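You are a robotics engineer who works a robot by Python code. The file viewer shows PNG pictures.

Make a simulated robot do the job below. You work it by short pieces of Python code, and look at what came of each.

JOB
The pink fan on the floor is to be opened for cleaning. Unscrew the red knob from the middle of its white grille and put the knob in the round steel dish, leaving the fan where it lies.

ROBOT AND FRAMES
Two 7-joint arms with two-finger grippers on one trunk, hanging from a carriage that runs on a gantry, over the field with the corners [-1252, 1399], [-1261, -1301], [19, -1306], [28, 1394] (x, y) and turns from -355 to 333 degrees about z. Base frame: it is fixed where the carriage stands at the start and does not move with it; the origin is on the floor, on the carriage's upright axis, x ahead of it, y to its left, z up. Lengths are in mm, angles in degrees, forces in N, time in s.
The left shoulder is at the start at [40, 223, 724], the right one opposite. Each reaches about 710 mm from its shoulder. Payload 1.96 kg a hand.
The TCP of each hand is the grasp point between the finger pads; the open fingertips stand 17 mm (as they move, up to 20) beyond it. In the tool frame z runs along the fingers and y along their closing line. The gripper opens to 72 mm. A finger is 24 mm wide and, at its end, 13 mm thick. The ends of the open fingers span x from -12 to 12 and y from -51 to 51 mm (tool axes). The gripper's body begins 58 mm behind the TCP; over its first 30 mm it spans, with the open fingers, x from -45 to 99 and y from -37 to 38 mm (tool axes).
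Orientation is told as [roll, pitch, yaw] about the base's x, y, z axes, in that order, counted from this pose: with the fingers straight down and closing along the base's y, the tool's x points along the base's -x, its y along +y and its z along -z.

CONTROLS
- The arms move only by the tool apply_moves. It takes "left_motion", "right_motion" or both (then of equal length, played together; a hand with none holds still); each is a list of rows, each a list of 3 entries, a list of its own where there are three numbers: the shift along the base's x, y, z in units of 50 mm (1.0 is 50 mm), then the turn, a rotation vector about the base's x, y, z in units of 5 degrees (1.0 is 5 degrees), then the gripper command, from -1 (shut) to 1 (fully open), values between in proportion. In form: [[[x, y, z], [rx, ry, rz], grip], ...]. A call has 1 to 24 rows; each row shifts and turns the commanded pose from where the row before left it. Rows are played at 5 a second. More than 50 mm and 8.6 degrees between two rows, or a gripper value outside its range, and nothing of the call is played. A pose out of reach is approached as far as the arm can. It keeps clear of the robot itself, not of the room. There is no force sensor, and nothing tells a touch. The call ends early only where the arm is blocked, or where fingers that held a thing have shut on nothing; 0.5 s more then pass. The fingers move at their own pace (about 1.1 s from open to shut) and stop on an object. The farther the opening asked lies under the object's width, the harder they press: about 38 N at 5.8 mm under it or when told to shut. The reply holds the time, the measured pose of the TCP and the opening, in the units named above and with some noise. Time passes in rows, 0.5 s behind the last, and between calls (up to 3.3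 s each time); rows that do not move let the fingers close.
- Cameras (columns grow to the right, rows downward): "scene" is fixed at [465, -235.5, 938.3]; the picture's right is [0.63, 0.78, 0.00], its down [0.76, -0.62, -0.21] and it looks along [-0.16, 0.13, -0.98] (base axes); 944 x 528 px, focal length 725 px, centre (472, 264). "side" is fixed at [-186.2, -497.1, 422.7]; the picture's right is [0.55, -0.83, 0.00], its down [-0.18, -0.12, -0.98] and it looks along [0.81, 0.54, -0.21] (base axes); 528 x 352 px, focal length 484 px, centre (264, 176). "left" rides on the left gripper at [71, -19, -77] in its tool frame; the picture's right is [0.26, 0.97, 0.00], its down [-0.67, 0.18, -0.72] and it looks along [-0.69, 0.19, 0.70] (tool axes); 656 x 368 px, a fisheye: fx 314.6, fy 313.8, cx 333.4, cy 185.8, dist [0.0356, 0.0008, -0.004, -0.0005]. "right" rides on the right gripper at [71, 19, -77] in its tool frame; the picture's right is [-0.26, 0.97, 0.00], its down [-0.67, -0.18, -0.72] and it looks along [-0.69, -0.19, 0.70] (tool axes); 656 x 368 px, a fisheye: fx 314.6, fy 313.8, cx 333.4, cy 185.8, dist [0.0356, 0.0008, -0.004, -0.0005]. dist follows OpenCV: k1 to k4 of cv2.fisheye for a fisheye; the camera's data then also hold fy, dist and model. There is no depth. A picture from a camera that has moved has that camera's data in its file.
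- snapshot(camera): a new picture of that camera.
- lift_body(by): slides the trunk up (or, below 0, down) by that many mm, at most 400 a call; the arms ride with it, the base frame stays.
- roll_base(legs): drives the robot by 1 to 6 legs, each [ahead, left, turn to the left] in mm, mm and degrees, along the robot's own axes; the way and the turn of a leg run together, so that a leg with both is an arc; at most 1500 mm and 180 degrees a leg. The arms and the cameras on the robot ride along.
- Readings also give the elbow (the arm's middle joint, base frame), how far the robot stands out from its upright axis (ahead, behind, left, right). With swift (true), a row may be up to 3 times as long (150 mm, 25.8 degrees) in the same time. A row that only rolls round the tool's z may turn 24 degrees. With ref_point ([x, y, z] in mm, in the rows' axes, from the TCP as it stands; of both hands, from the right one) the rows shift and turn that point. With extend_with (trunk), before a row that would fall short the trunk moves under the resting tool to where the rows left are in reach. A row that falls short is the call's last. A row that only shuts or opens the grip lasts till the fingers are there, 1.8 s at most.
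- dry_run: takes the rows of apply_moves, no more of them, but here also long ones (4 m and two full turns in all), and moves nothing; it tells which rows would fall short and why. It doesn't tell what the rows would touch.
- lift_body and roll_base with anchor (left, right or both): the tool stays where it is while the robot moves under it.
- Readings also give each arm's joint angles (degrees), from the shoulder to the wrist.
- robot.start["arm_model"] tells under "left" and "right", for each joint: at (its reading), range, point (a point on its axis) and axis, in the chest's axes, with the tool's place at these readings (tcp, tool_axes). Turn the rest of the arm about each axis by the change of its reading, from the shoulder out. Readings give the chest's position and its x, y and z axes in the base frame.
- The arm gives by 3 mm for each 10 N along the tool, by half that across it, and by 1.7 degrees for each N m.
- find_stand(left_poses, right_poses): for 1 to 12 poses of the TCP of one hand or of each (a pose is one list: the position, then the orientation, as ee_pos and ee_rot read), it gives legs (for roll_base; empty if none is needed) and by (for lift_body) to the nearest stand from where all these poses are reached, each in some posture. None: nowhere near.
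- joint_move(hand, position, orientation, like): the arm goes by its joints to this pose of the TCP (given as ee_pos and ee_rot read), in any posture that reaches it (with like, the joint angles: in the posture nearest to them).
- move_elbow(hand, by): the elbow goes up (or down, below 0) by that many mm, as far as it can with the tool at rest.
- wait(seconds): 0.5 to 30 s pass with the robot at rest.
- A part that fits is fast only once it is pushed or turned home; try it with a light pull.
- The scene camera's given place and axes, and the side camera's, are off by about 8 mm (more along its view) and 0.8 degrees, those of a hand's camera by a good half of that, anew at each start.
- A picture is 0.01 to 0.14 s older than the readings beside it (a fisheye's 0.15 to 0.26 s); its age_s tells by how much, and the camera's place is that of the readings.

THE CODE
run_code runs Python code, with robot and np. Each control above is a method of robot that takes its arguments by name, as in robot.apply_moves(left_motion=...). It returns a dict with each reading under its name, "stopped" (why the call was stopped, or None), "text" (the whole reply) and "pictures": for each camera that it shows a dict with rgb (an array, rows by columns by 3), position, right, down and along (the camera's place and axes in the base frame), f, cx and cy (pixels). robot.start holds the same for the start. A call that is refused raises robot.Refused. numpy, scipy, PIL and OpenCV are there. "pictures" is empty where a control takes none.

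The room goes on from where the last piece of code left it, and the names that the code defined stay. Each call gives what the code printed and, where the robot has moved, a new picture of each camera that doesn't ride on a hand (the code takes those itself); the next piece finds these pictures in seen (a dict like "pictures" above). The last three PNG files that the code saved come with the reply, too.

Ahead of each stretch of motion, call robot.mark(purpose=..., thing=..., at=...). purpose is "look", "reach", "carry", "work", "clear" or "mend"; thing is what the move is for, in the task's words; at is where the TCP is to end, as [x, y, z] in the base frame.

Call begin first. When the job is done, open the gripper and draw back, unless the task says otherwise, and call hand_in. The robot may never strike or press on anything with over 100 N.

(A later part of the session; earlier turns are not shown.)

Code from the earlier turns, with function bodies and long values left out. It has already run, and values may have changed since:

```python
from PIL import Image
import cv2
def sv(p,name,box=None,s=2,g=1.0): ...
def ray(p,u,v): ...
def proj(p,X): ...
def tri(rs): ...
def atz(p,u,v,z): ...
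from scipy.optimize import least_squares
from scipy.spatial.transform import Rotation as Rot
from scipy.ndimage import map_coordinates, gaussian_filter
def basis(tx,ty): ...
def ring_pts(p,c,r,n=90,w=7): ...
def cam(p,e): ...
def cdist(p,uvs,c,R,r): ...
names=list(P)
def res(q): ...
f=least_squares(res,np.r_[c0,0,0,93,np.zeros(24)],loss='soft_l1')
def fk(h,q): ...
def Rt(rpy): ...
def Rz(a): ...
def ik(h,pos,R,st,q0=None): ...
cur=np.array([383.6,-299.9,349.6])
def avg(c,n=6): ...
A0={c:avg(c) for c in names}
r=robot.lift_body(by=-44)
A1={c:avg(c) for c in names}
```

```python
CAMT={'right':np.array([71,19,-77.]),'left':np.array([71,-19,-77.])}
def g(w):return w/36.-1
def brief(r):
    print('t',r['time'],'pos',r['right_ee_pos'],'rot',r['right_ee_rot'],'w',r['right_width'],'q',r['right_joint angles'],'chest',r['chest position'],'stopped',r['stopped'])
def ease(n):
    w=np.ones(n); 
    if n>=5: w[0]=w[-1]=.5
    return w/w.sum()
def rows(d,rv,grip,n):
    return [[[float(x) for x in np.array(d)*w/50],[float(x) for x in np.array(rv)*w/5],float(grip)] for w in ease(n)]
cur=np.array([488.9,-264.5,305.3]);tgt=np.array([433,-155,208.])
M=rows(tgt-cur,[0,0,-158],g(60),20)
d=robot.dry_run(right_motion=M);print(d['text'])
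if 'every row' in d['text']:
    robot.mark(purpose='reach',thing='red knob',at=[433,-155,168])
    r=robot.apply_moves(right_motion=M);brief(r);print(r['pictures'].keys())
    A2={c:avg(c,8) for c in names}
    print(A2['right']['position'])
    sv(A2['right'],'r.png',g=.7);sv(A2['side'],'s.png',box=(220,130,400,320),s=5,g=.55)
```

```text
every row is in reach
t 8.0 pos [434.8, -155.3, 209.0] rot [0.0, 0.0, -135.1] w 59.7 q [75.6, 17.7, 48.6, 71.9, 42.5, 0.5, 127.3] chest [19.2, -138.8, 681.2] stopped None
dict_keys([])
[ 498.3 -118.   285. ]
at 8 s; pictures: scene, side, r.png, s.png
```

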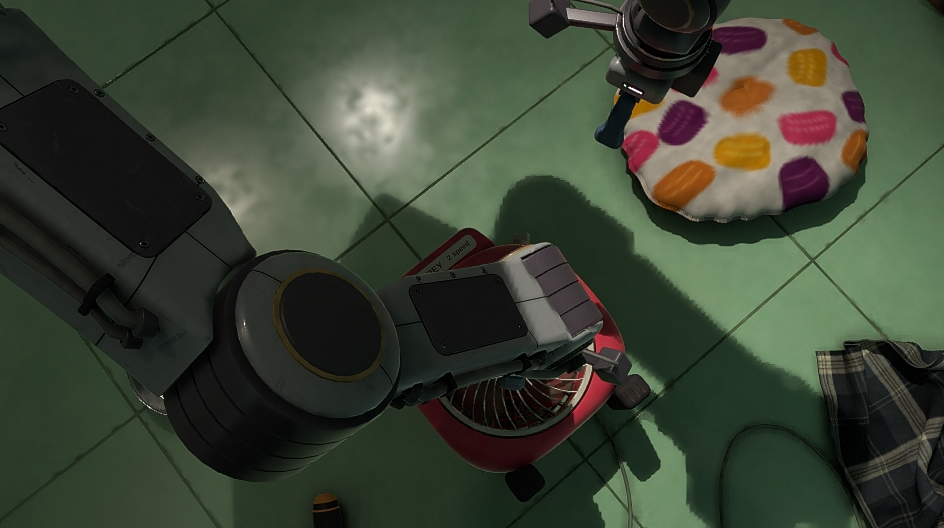

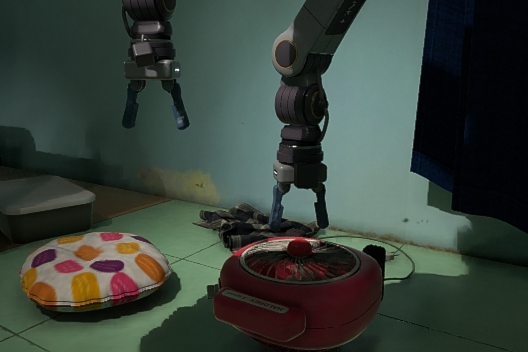

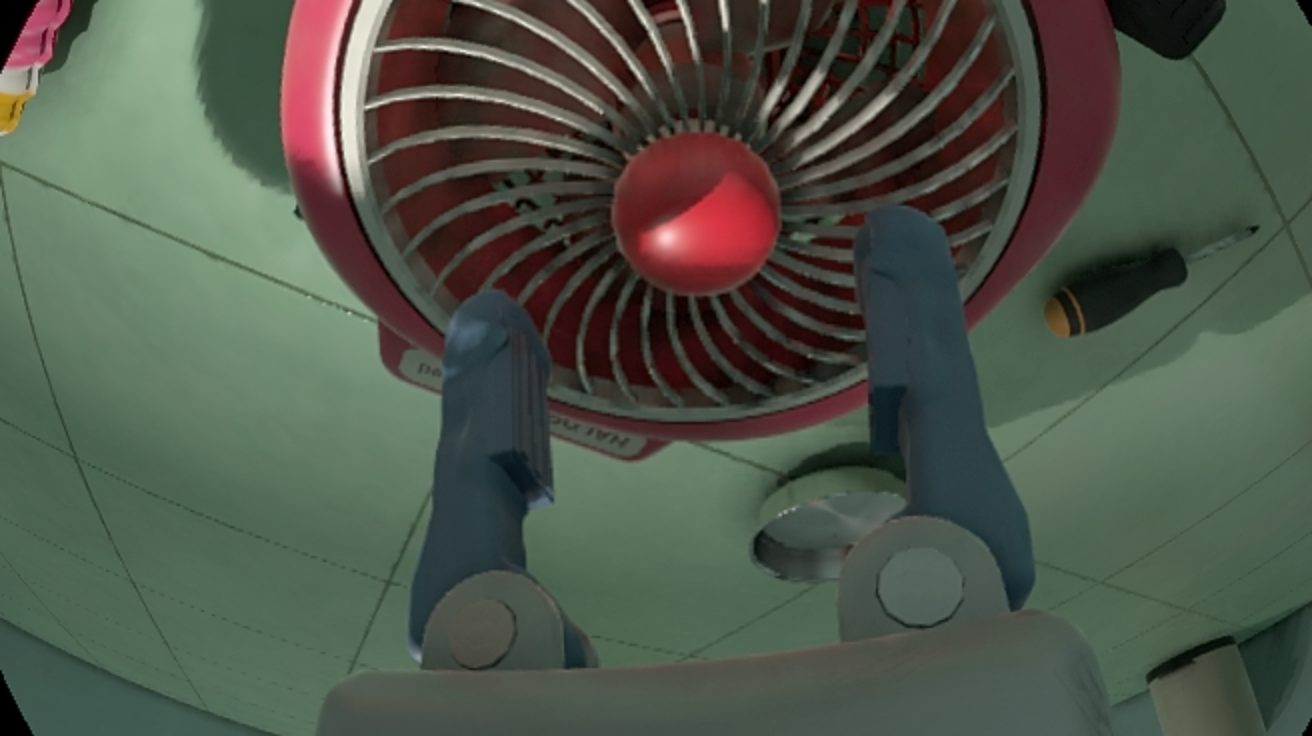

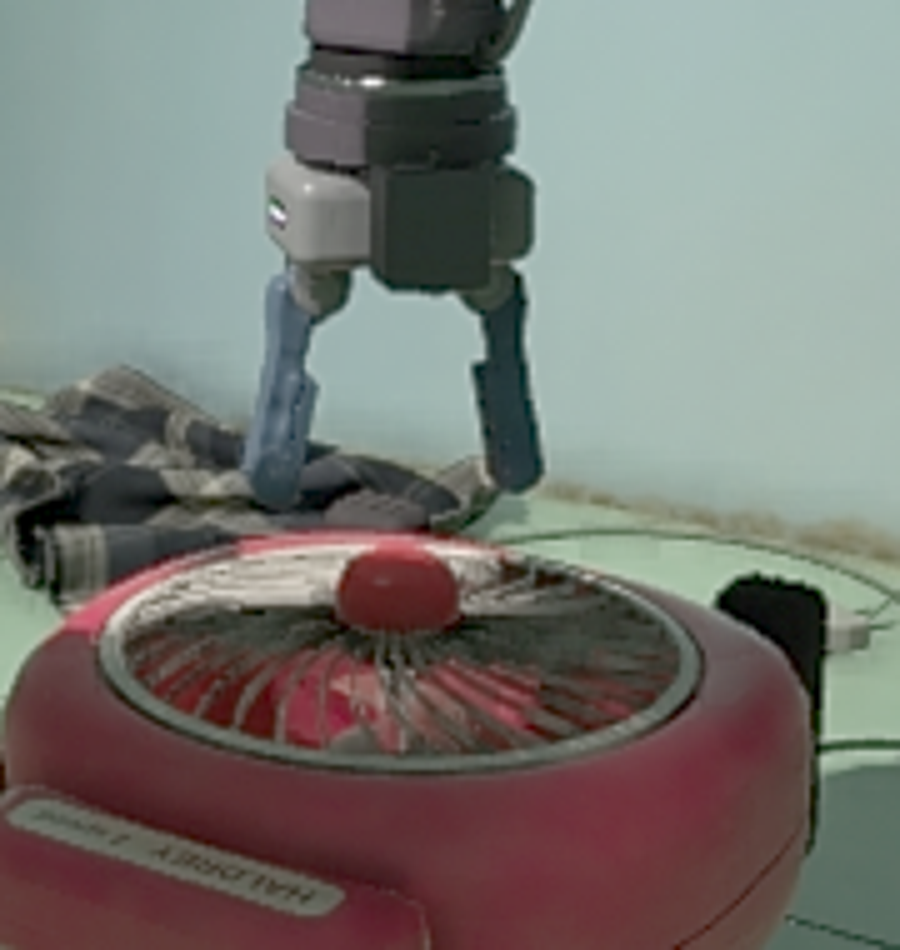

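```python
def camc(p,e,dp=0):
    q=dict(p);B=np.c_[p['right'],p['down'],p['along']]
    B2=B@Rot.from_rotvec(np.radians(e[3:])).as_matrix()
    q['position']=p['position']+B@e[:3]+dp
    q['right'],q['down'],q['along']=B2.T
    return q
c0=np.array([433.5,-155.3,141.])
V=[('scene',A0['scene']),('side',A0['side']),('left',A0['left']),('right',A0['right']),('left',A1['left']),('right',A1['right']),('right',A2['right'])]
RP=[ring_pts(p,c0,92,w=(12 if k=='side' else 7)) for k,p in V]
# floor points (tile crossings)
h=lambda u,v:((u+.5)/2-.5,(v+.5)/2-.5)
FP=[{0:(812.5,260.5),2:h(808,263),4:h(666,329),5:h(1200,265)},
    {3:h(448,298),5:h(246,121),6:h(1287,225)},
    {0:(387.5,220.5)},{0:(137,414)}]
FP=FP[:2]
def knob_pts(p,n=48):
    im=p['rgb'];red=(im[...,0]-im[...,1])/(im[...,0]+im[...,1]+8)
    c=proj(p,[433,-155,157])[0];r0=20*p['f']/np.linalg.norm(p['position']-[433,-155,157])
    return red,c,r0
def res(q):
    o=[];E=q[6:30].reshape(4,6);D=q[30:45].reshape(5,3);F=q[45:].reshape(-1,2)
    for i,(k,p) in enumerate(V):
        pc=camc(p,E[names.index(k)],D[i-2] if i>=2 else 0)
        o+=list(cdist(pc,RP[i],q[:3],basis(*q[3:5]),q[5])/1.0)
        for j,fp in enumerate(FP):
            if i in fp:o+=list((proj(pc,[*F[j],0])[0]-fp[i])/.7)
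    for j in range(4):
        s=1 if j<2 else .55
        o+=list(E[j,:3]/(5*s))+list(E[j,3:]/(.5*s))
    o+=list(D.ravel()/.7)+list(q[3:5]/.2)
    return np.array(o)
F0=np.r_[atz(A0['scene'],812.5,260.5,0)[:2],atz(A0['right'],*h(448,298),0)[:2]]
f=least_squares(res,np.r_[c0,0,0,92,np.zeros(39),F0],loss='soft_l1')
sd=np.sqrt(np.diag(np.linalg.inv(f.jac.T@f.jac)))
print([len(v) for v in RP]);print(f.x[:6],sd[:6]);E=f.x[6:30].reshape(4,6);print(E);D=f.x[30:45].reshape(5,3);print(D,np.median(abs(f.fun)))
VC=[camc(p,E[names.index(k)],D[i-2] if i>=2 else 0) for i,(k,p) in enumerate(V)]
C=f.x[:3].copy()
def ov(p,name,box,s,curves,g=.55):
    a=np.clip(p['rgb'],0,255)[box[1]:box[3],box[0]:box[2]];a=(255*(a/255.)**g).astype(np.uint8)
    a=cv2.resize(a,None,fx=s,fy=s,interpolation=cv2.INTER_CUBIC)
    for X,col in curves:
        for u,v in (proj(p,X)-box[:2]+.5)*s-.5: cv2.circle(a,(int(round(u)),int(round(v))),1,col,-1)
    Image.fromarray(a).save(name)
def circ(x,y,z,r,n=60):
    a=np.linspace(0,2*np.pi,n);return np.c_[x+r*np.cos(a),y+r*np.sin(a),z+0*a]
cv=[(circ(C[0],C[1],152,19.3),(0,255,0)),(circ(C[0],C[1],160,19.3),(255,255,0)),(circ(C[0],C[1],168,10),(0,255,255))]
ov(VC[1],'a.png',(270,226,330,270),16,cv);ov(VC[6],'b.png',(280,40,420,170),7,cv);ov(VC[2],'c.png',(115,5,175,60),14,cv)
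```

```text
[90, 64, 49, 47, 29, 42, 29]
[ 432.77 -157.9   142.31    0.08   -0.01   92.23] [0.61 0.59 1.84 0.18 0.18 0.43]
[[-3.66  0.69  4.7  -0.    0.32  0.48]
 [ 1.77 -9.77  2.72 -0.7   0.27 -0.35]
 [-0.52  3.36 -0.34 -0.06 -0.28 -0.21]
 [-4.19 -0.2  -0.12  0.03  0.16 -0.24]]
[[ 0.24  0.65 -0.22]
 [-0.37 -0.4  -0.19]
 [ 0.06 -0.73  0.37]
 [ 0.1   0.43  1.32]
 [-0.1   0.04 -0.56]] 0.155376351599328
at 8 s; pictures: a.png, b.png, c.png
```

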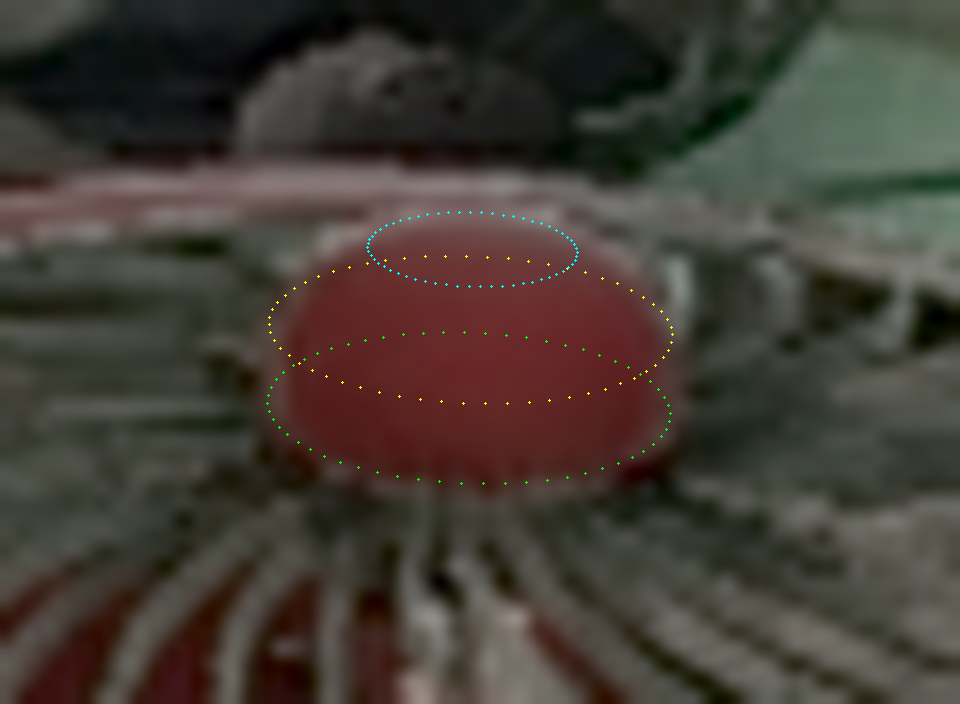

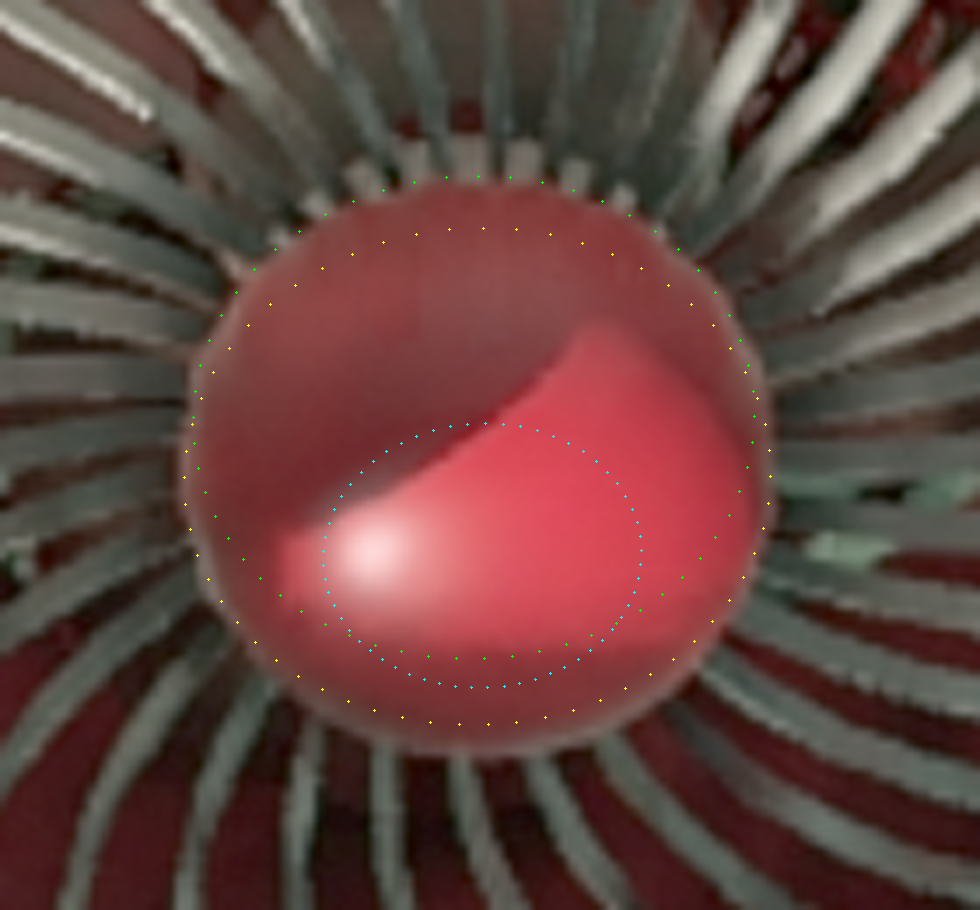

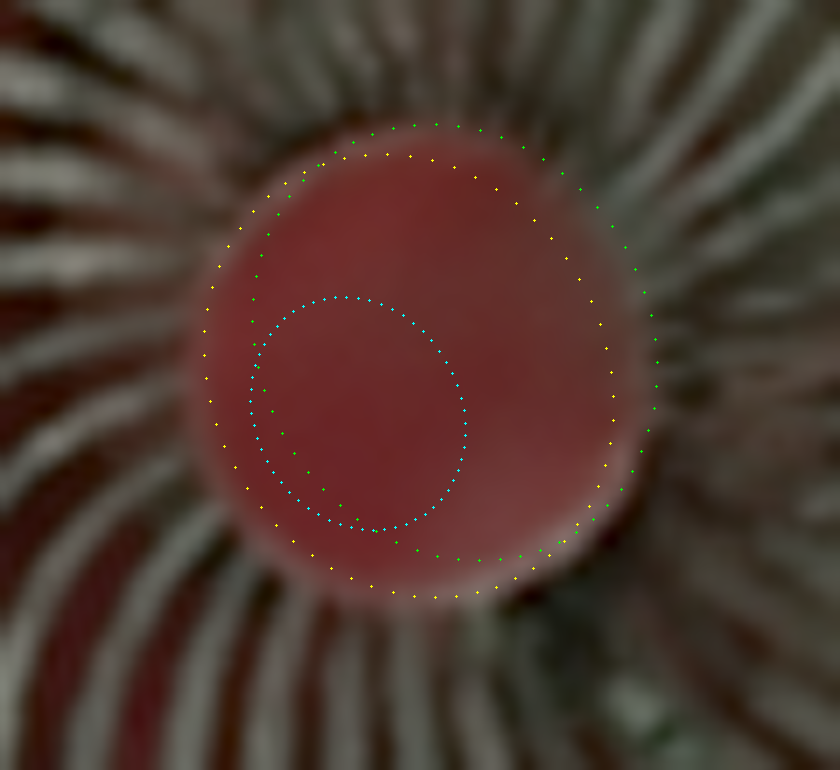

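```python
def tcp_of(p,hand='right'):
    s=1 if hand=='right' else -1
    p0=A0[hand];B0=np.c_[p0['right'],p0['down'],p0['along']]
    Bt=Rt(robot.start[hand+'_ee_rot']*np.array(0)).T@B0
    R=np.c_[p['right'],p['down'],p['along']]@np.linalg.inv(Bt)
    return p['position']-R@CAMT[hand],R
def fing(t,R,w,tip=18.5):
    out=[]
    for s in(-1,1):
        out.append((np.array([t+R@[0,s*y,tip] for y in np.linspace(w/2,w/2+15,8)]),(0,255,0)))
        out.append((np.array([t+R@[x,s*w/2,0] for x in np.linspace(-12,12,13)]),(255,255,0)))
        out.append((np.array([t+R@[0,s*w/2,z] for z in np.linspace(-18,18,13)]),(255,0,0)))
    out.append((np.array([t+R@[0,0,z] for z in np.linspace(-120,50,35)]),(0,255,255)))
    return out
t,R=tcp_of(A2['right']);print(t)
ov(camc(A2['side'],E[1]),'a.png',(255,140,345,265),9,fing(t,R,60))
ov(camc(A2['right'],E[3]),'b.png',(190,80,530,340),4,fing(t,R,60))
t0,R_0=tcp_of(A0['right']);print(t0)
ov(camc(A0['side'],E[1]),'c.png',(320,30,440,160),8,fing(t0,R_0,72,17))
```

```text
[ 434.6  -154.32  207.84]
[ 383.  -299.4  347.9]
at 8 s; pictures: a.png, b.png, c.png
```

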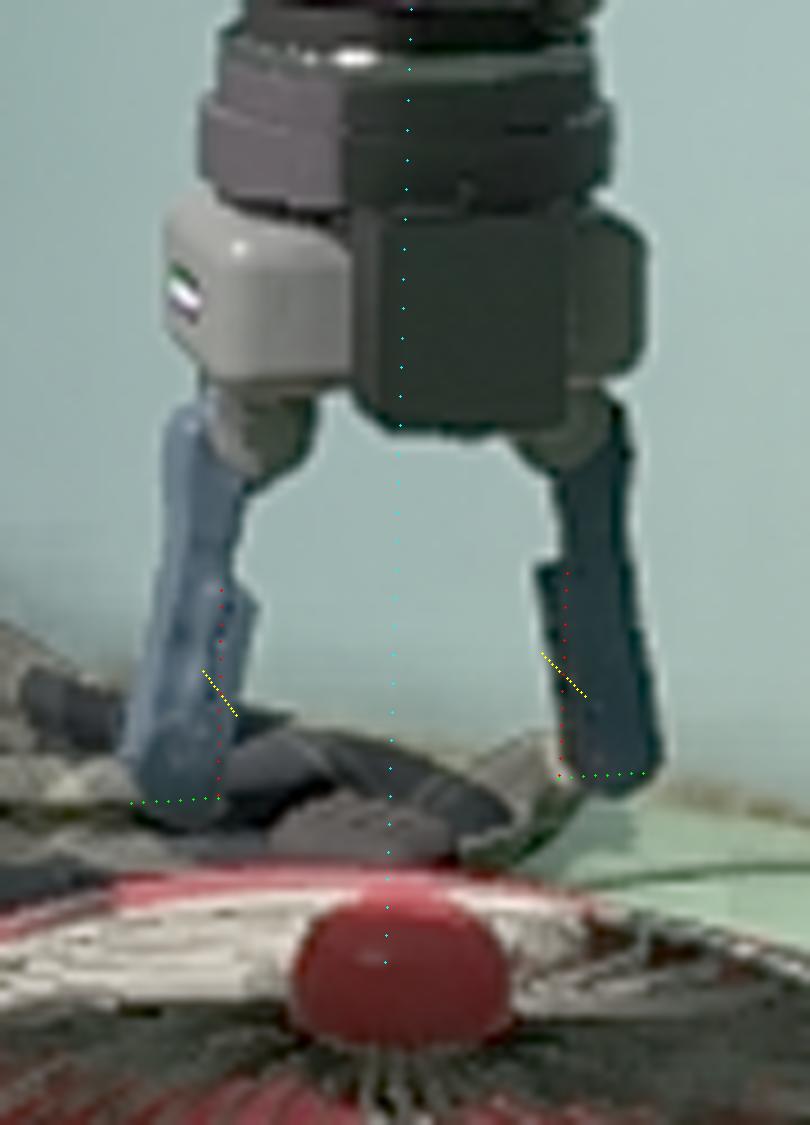

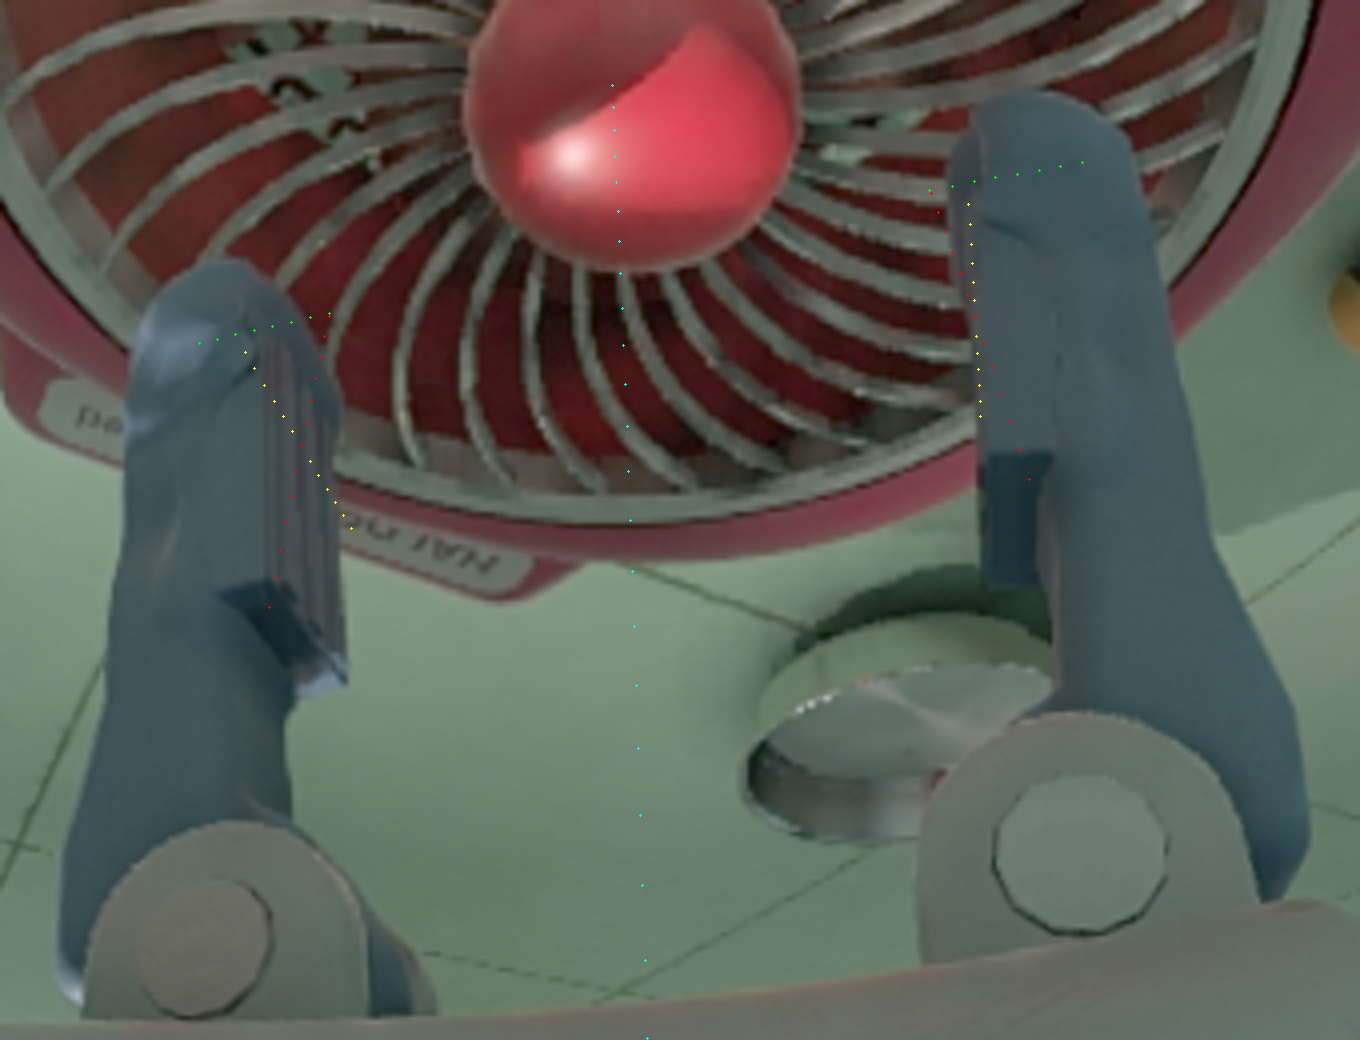

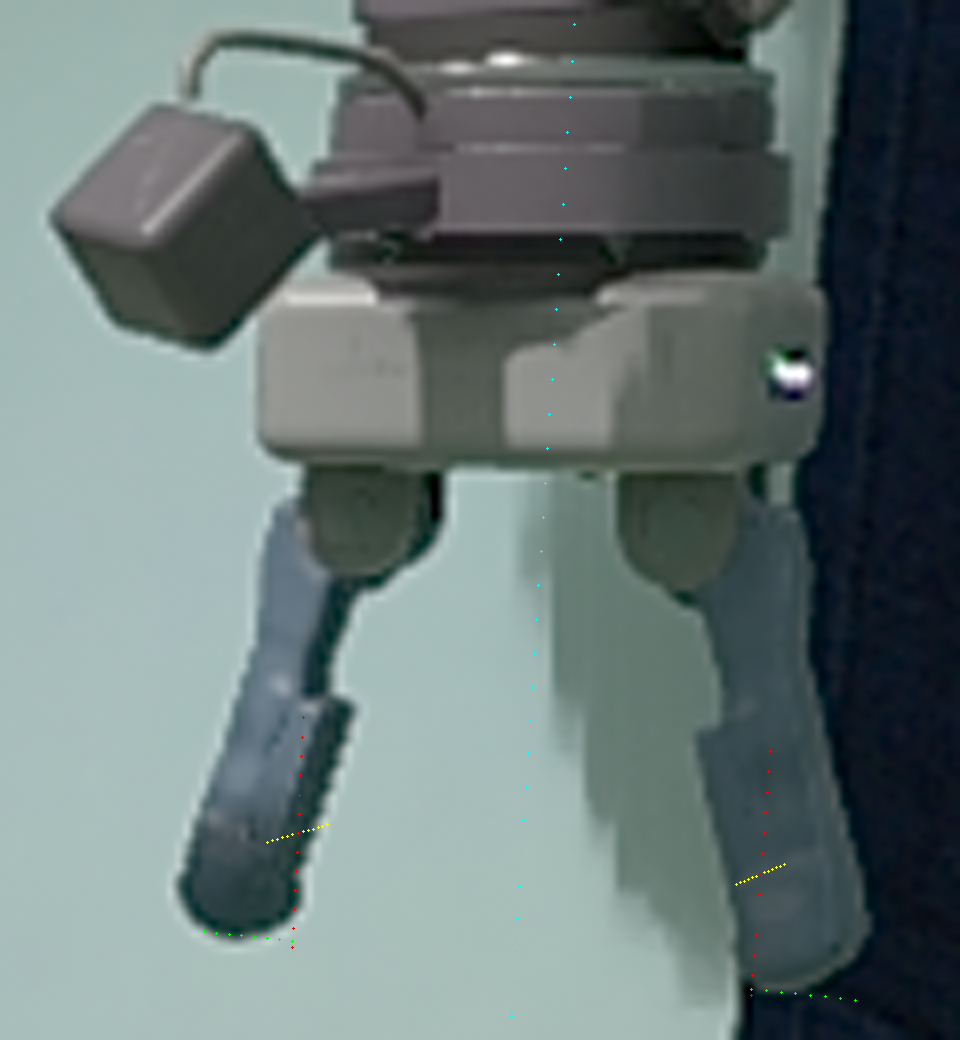

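```python
sc=camc(A1['scene'],E[0])
def polar(p,z,r,a):
    uv=proj(p,np.c_[C[0]+r*np.cos(a),C[1]+r*np.sin(a),z+0*a])
    v=map_coordinates(p['rgb'][...,1],[uv[:,1],uv[:,0]],order=1);v=np.log(v+10)
    v=v-gaussian_filter(v,12,mode='wrap');return v/np.sqrt(gaussian_filter(v*v,30,mode='wrap')+1e-4)
a=np.linspace(0,2*np.pi,720,endpoint=False)
vs=[VC[0],VC[3],VC[6],VC[2]]
zs=np.arange(138,158,.5)
for r_ in (24,27,30,34,38,45):
    s=[]
    for z in zs:
        w=[polar(p,z,r_,a) for p in vs]
        s.append([np.mean(w[0]*w[2]),np.mean(w[1]*w[2]),np.mean(w[0]*w[1]),np.mean(w[3]*w[2])])
    s=np.array(s);print(r_,zs[s.argmax(0)],s.max(0))
ov(camc(A1['side'],E[1]),'a.png',(270,226,330,270),16,[(circ(C[0],C[1],150,22),(0,255,0))])
```

```text
24 [151.  139.  151.5 142. ] [0.33 0.19 0.11 0.17]
27 [150.5 150.  150.  155. ] [0.44 0.22 0.33 0.14]
30 [150. 150. 150. 150.] [0.61 0.53 0.59 0.29]
34 [149.5 149.5 149.5 149. ] [0.68 0.76 0.7  0.57]
38 [149.5 149.  149.  149. ] [0.68 0.8  0.69 0.62]
45 [148.  148.5 149.  148. ] [0.75 0.7  0.66 0.59]
at 8 s; pictures: a.png
```

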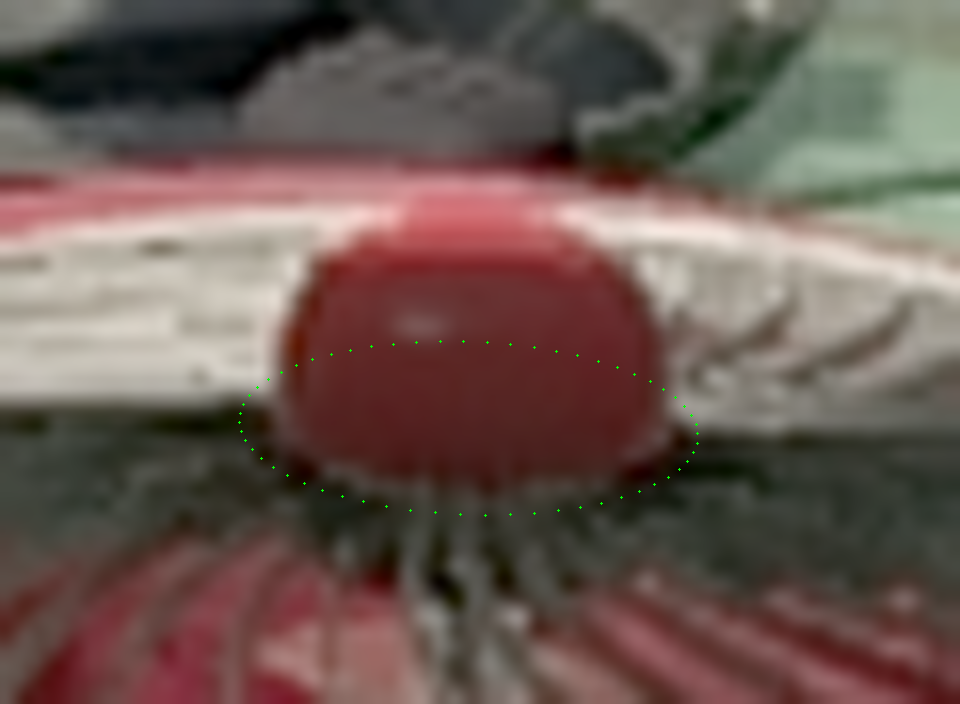

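```python
M=rows([-1.7,-3.4,-35],[0,0,-30],g(52),6)
d=robot.dry_run(right_motion=M);print(d['text'])
if 'every row' in d['text']:
    robot.mark(purpose='reach',thing='red knob',at=[432.8,-157.9,172.5])
    r=robot.apply_moves(right_motion=M);brief(r)
    A3={c:avg(c,6) for c in names}
    t,R=tcp_of(A3['right']);print(t)
    cv=[(circ(C[0],C[1],152,19.3),(0,255,0)),(circ(*C,92.2,200),(255,255,0))]
    ov(camc(A3['side'],E[1]),'a.png',(255,190,345,275),11,[])
    ov(camc(A3['right'],E[3]),'b.png',(0,0,656,368),2,cv)
```

```text
every row is in reach
t 9.8 pos [432.2, -157.4, 174.1] rot [-0.1, -0.2, -165.2] w 51.9 q [66.1, 16.7, 56.0, 60.8, 44.1, 2.0, 148.3] chest [19.1, -138.6, 681.2] stopped None
[ 432.14 -157.67  172.44]
at 10 s; pictures: scene, side, a.png, b.png
```

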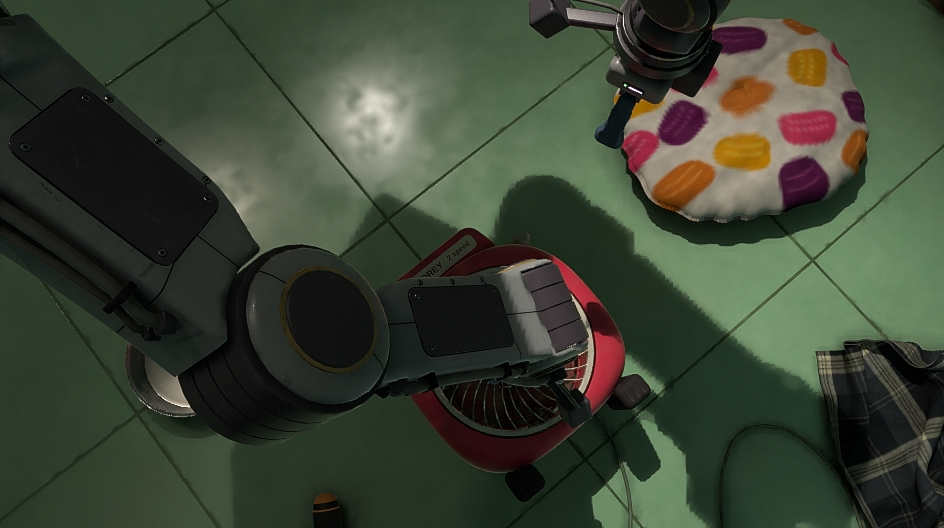

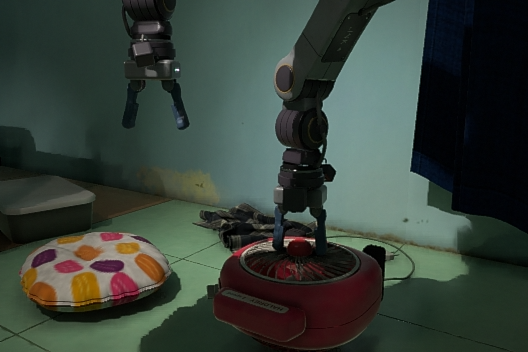

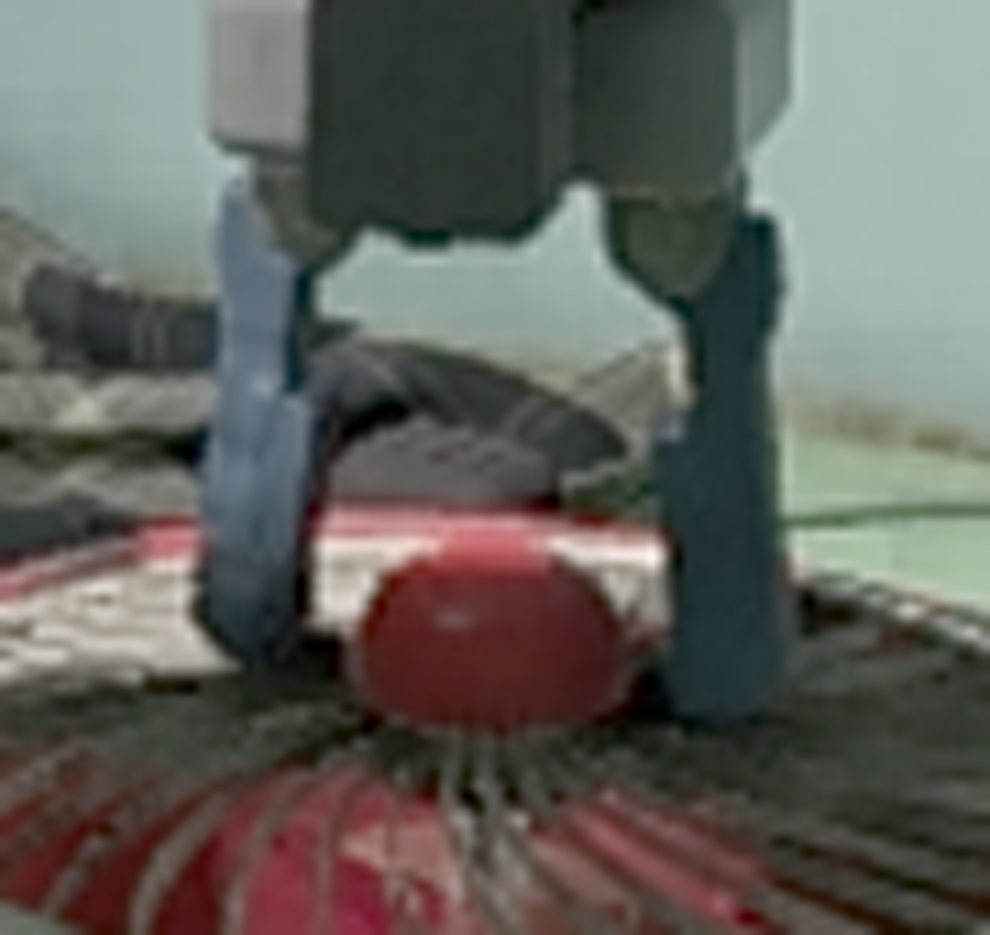

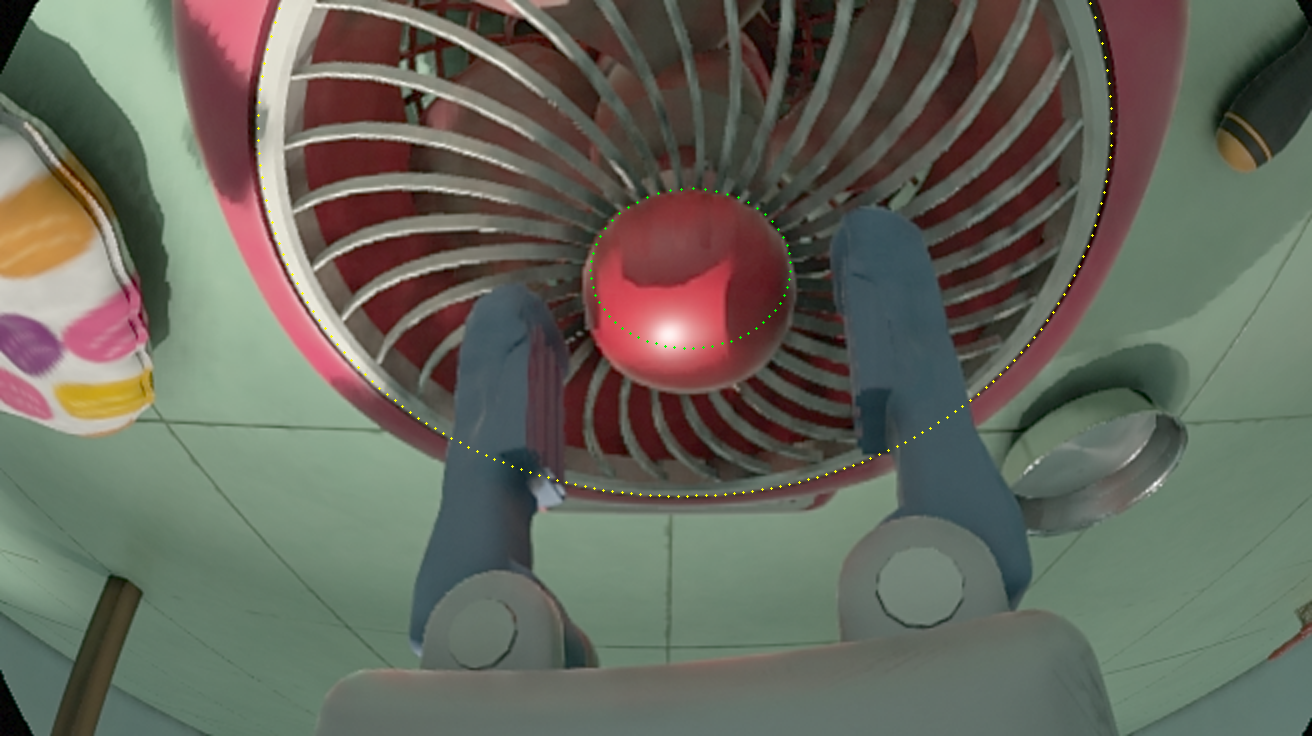

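```python
def ringfit(p,c):
    pc=camc(p,E[3]);uv=ring_pts(pc,c,92.2,n=180,w=6)
    f=least_squares(lambda q:cdist(pc,uv,q,np.eye(3),92.23),c,loss='soft_l1',f_scale=.4)
    return f.x,len(uv),np.median(abs(f.fun))
def flow(a,b,pts,win=15):
    ga=np.clip(255*(a['rgb'].mean(2)/255)**.6,0,255).astype(np.uint8);gb=np.clip(255*(b['rgb'].mean(2)/255)**.6,0,255).astype(np.uint8)
    p0=np.float32(pts).reshape(-1,1,2);p1,s,e=cv2.calcOpticalFlowPyrLK(ga,gb,p0,None,winSize=(win,win),maxLevel=2)
    return (p1-p0).reshape(-1,2)
def look():
    A={c:avg(c,5) for c in names}
    t,R=tcp_of(A['right']);rf=ringfit(A['right'],C);print('tcp',t,'ring',rf,'tcp-ring',t-rf[0])
    print('scene flow',flow(A3['scene'],A['scene'],[(462,247),(640,395),(527,492),(500,412)]).ravel())
    print('side flow',flow(A3['side'],A['side'],[(230,293),(282,309),(210,291),(376,250)]).ravel())
    ov(A['side'],'a.png',(235,190,365,290),8,[])
    sv(A['right'],'b.png',g=.6);sv(A['left'],'c.png',box=(0,0,280,140),s=3,g=.7)
    return A
print(ringfit(A3['right'],C))
robot.mark(purpose='work',thing='red knob',at=[432.8,-157.9,172.5])
M=[[[0,0,0],[0,0,0],-1]]+[[[0,0,0],[0,0,1],-1]]*4
r=robot.apply_moves(right_motion=M);brief(r)
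A4=look()
```

```text
(array([ 432.58, -157.25,  142.26]), 94, np.float64(0.17231308825150876))
t 12.1 pos [432.3, -158.5, 172.9] rot [0.4, 0.0, -145.1] w 38.0 q [68.6, 15.1, 49.6, 62.1, 40.6, 0.0, 132.9] chest [19.6, -138.0, 681.1] stopped None
tcp [ 433.58 -159.    173.59] ring (array([ 434.26, -159.03,  143.54]), 107, np.float64(0.16984870304399635)) tcp-ring [-0.69  0.03 30.04]
scene flow [ 56.87 -32.8    1.81  -1.13 -18.29  18.93  -2.47   1.92]
side flow [  2.81   5.31  47.81   1.69  -1.26   6.66 -12.64  -7.23]
at 12 s; pictures: scene, side, a.png, b.png, c.png
```

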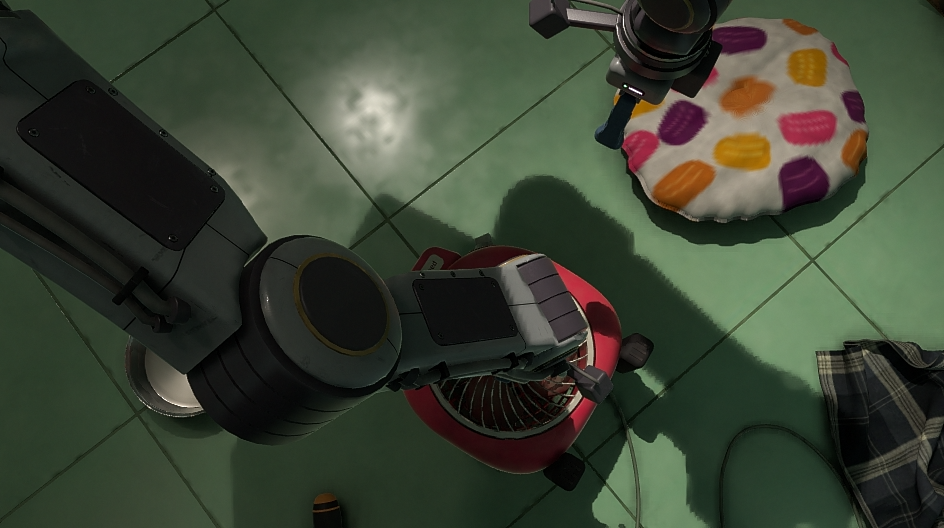

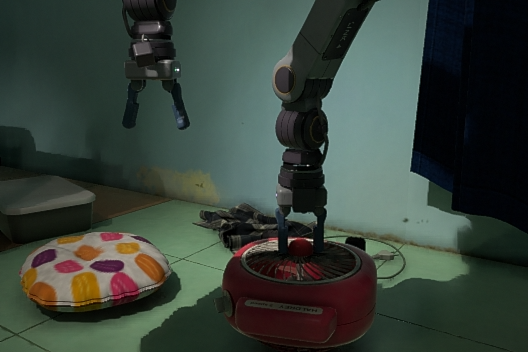

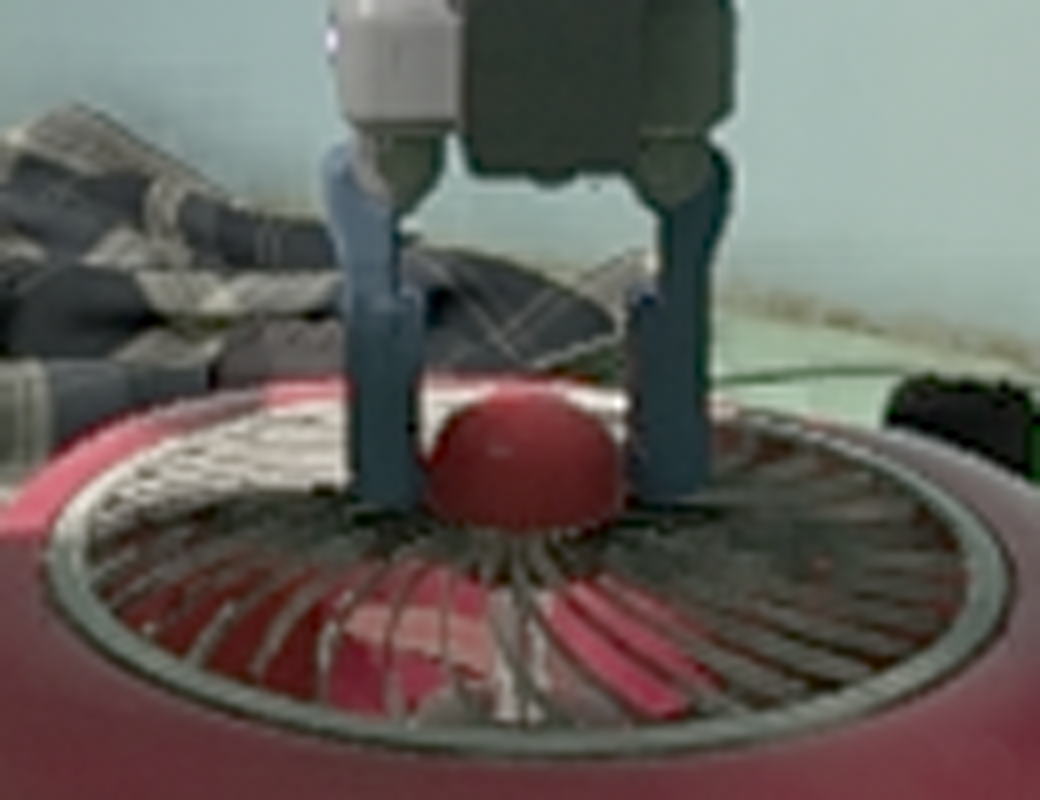

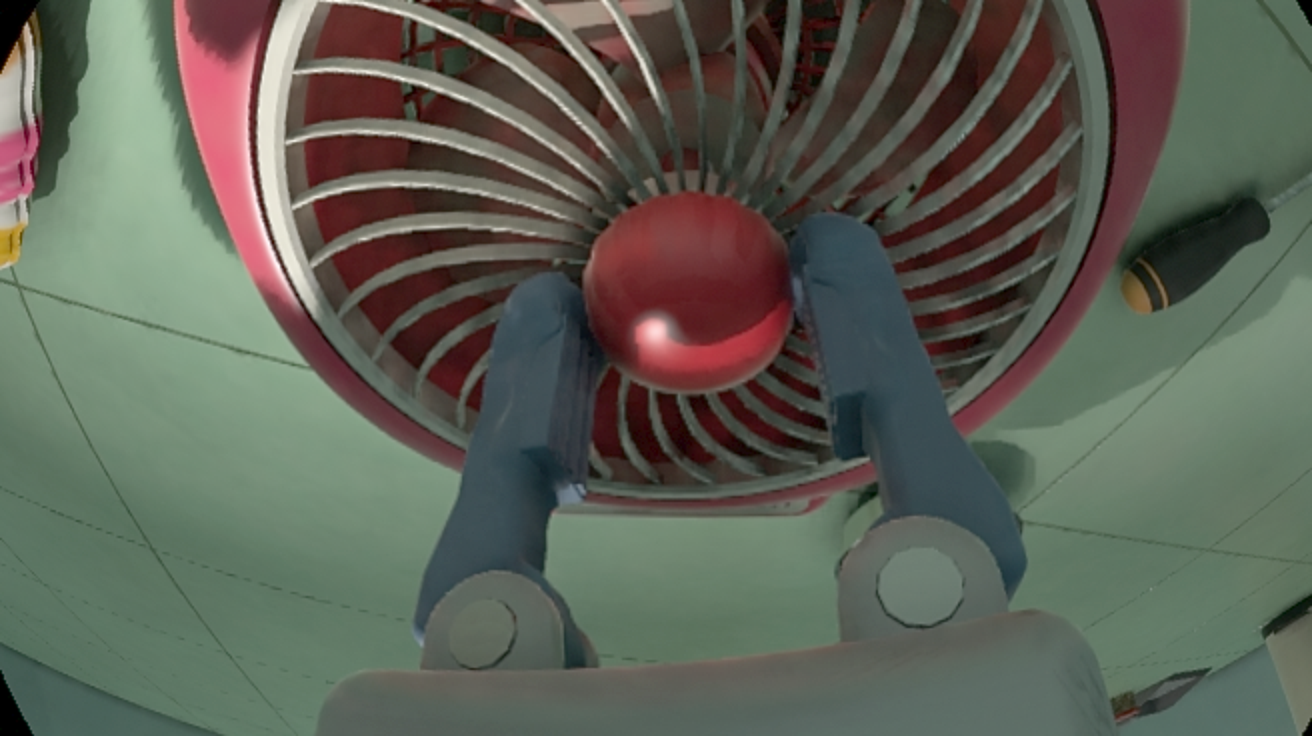

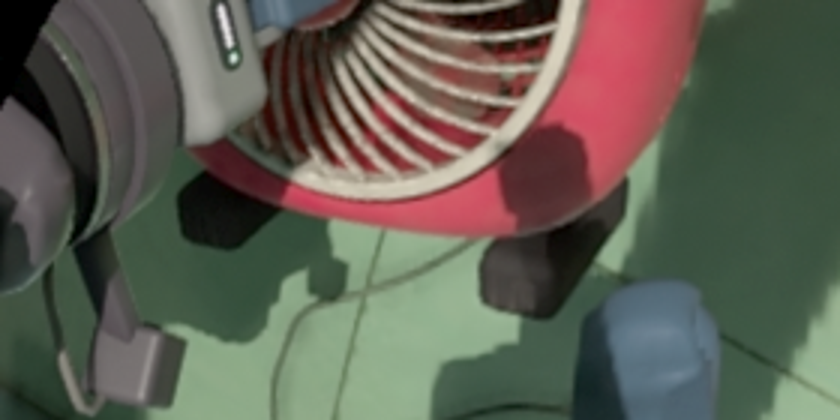

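```python
def briefL(r):
    print('L pos',r['left_ee_pos'],'rot',r['left_ee_rot'],'w',r['left_width'],'q',r['left_joint angles'],'elbow',r['left_elbow'])
tl=np.mean([tcp_of(A['left'],'left')[0] for A in (A1,A2,A3,A4)]+[r['left_ee_pos'],[338.5,47.8,358.7]],0);print(tl)
u=np.array([np.cos(np.radians(140)),np.sin(np.radians(140)),0])
tgtL=np.array([C[0],C[1],172])+104*u
rv=np.degrees(Rot.from_matrix(Rt([0,-43,-40])@Rt([0,0,22.9]).T).as_rotvec())
n=12
ML=rows(tgtL-tl,rv,g(44),n)
MR=rows([0,0,0],[0,0,-20],-1,6)+[[[0,0,0],[0,0,0],-1]]*(n-6)
d=robot.dry_run(left_motion=ML,right_motion=MR);print(tgtL,d['text'])
ML2=ML+[[[0,0,-16/50],[0,0,0],g(44)]]+[[[0,0,0],[0,0,0],g(44)]]*10
MR2=MR+[[[0,0,0],[0,0,0],-1]]+[[[0,0,0],[0,0,6],-1]]*10
print(robot.dry_run(left_motion=ML2,right_motion=MR2)['text'])
if 'every row' in d['text']:
    robot.mark(purpose='mend',thing='pink fan',at=[float(x) for x in tgtL])
    r=robot.apply_moves(left_motion=ML,right_motion=MR);brief(r);briefL(r)
    A5=look();sv(A5['left'],'c.png',g=.6)
    ov(A5['side'],'a.png',(140,130,400,352),4,[])
```

```text
[337.84  45.56 359.11]
[353.1  -91.05 172.  ] every row is in reach
every row is in reach
t 14.9 pos [431.7, -158.1, 174.1] rot [0.2, -0.1, -165.1] w 38.0 q [66.2, 16.9, 56.2, 61.2, 44.1, 2.6, 148.3] chest [19.8, -137.0, 681.6] stopped None
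L pos [353.0, -91.6, 170.6] rot [0.0, -42.9, -40.0] w 44.0 q [60.8, -14.7, 20.0, 57.6, -14.4, 18.7, -67.1] elbow [188.8, 95.3, 536.7]
tcp [ 431.56 -159.02  172.93] ring (array([ 431.68, -159.09,  142.97]), 107, np.float64(0.1266418989623222)) tcp-ring [-0.12  0.08 29.96]
scene flow [ 1.56 -0.56 -1.5   2.19 -3.07  0.77 -1.6  -0.07]
side flow [-0.39 -0.53 -1.46 -0.19 -0.26 -0.88  1.17  0.62]
at 15 s; pictures: scene, side, b.png, c.png, a.png
```

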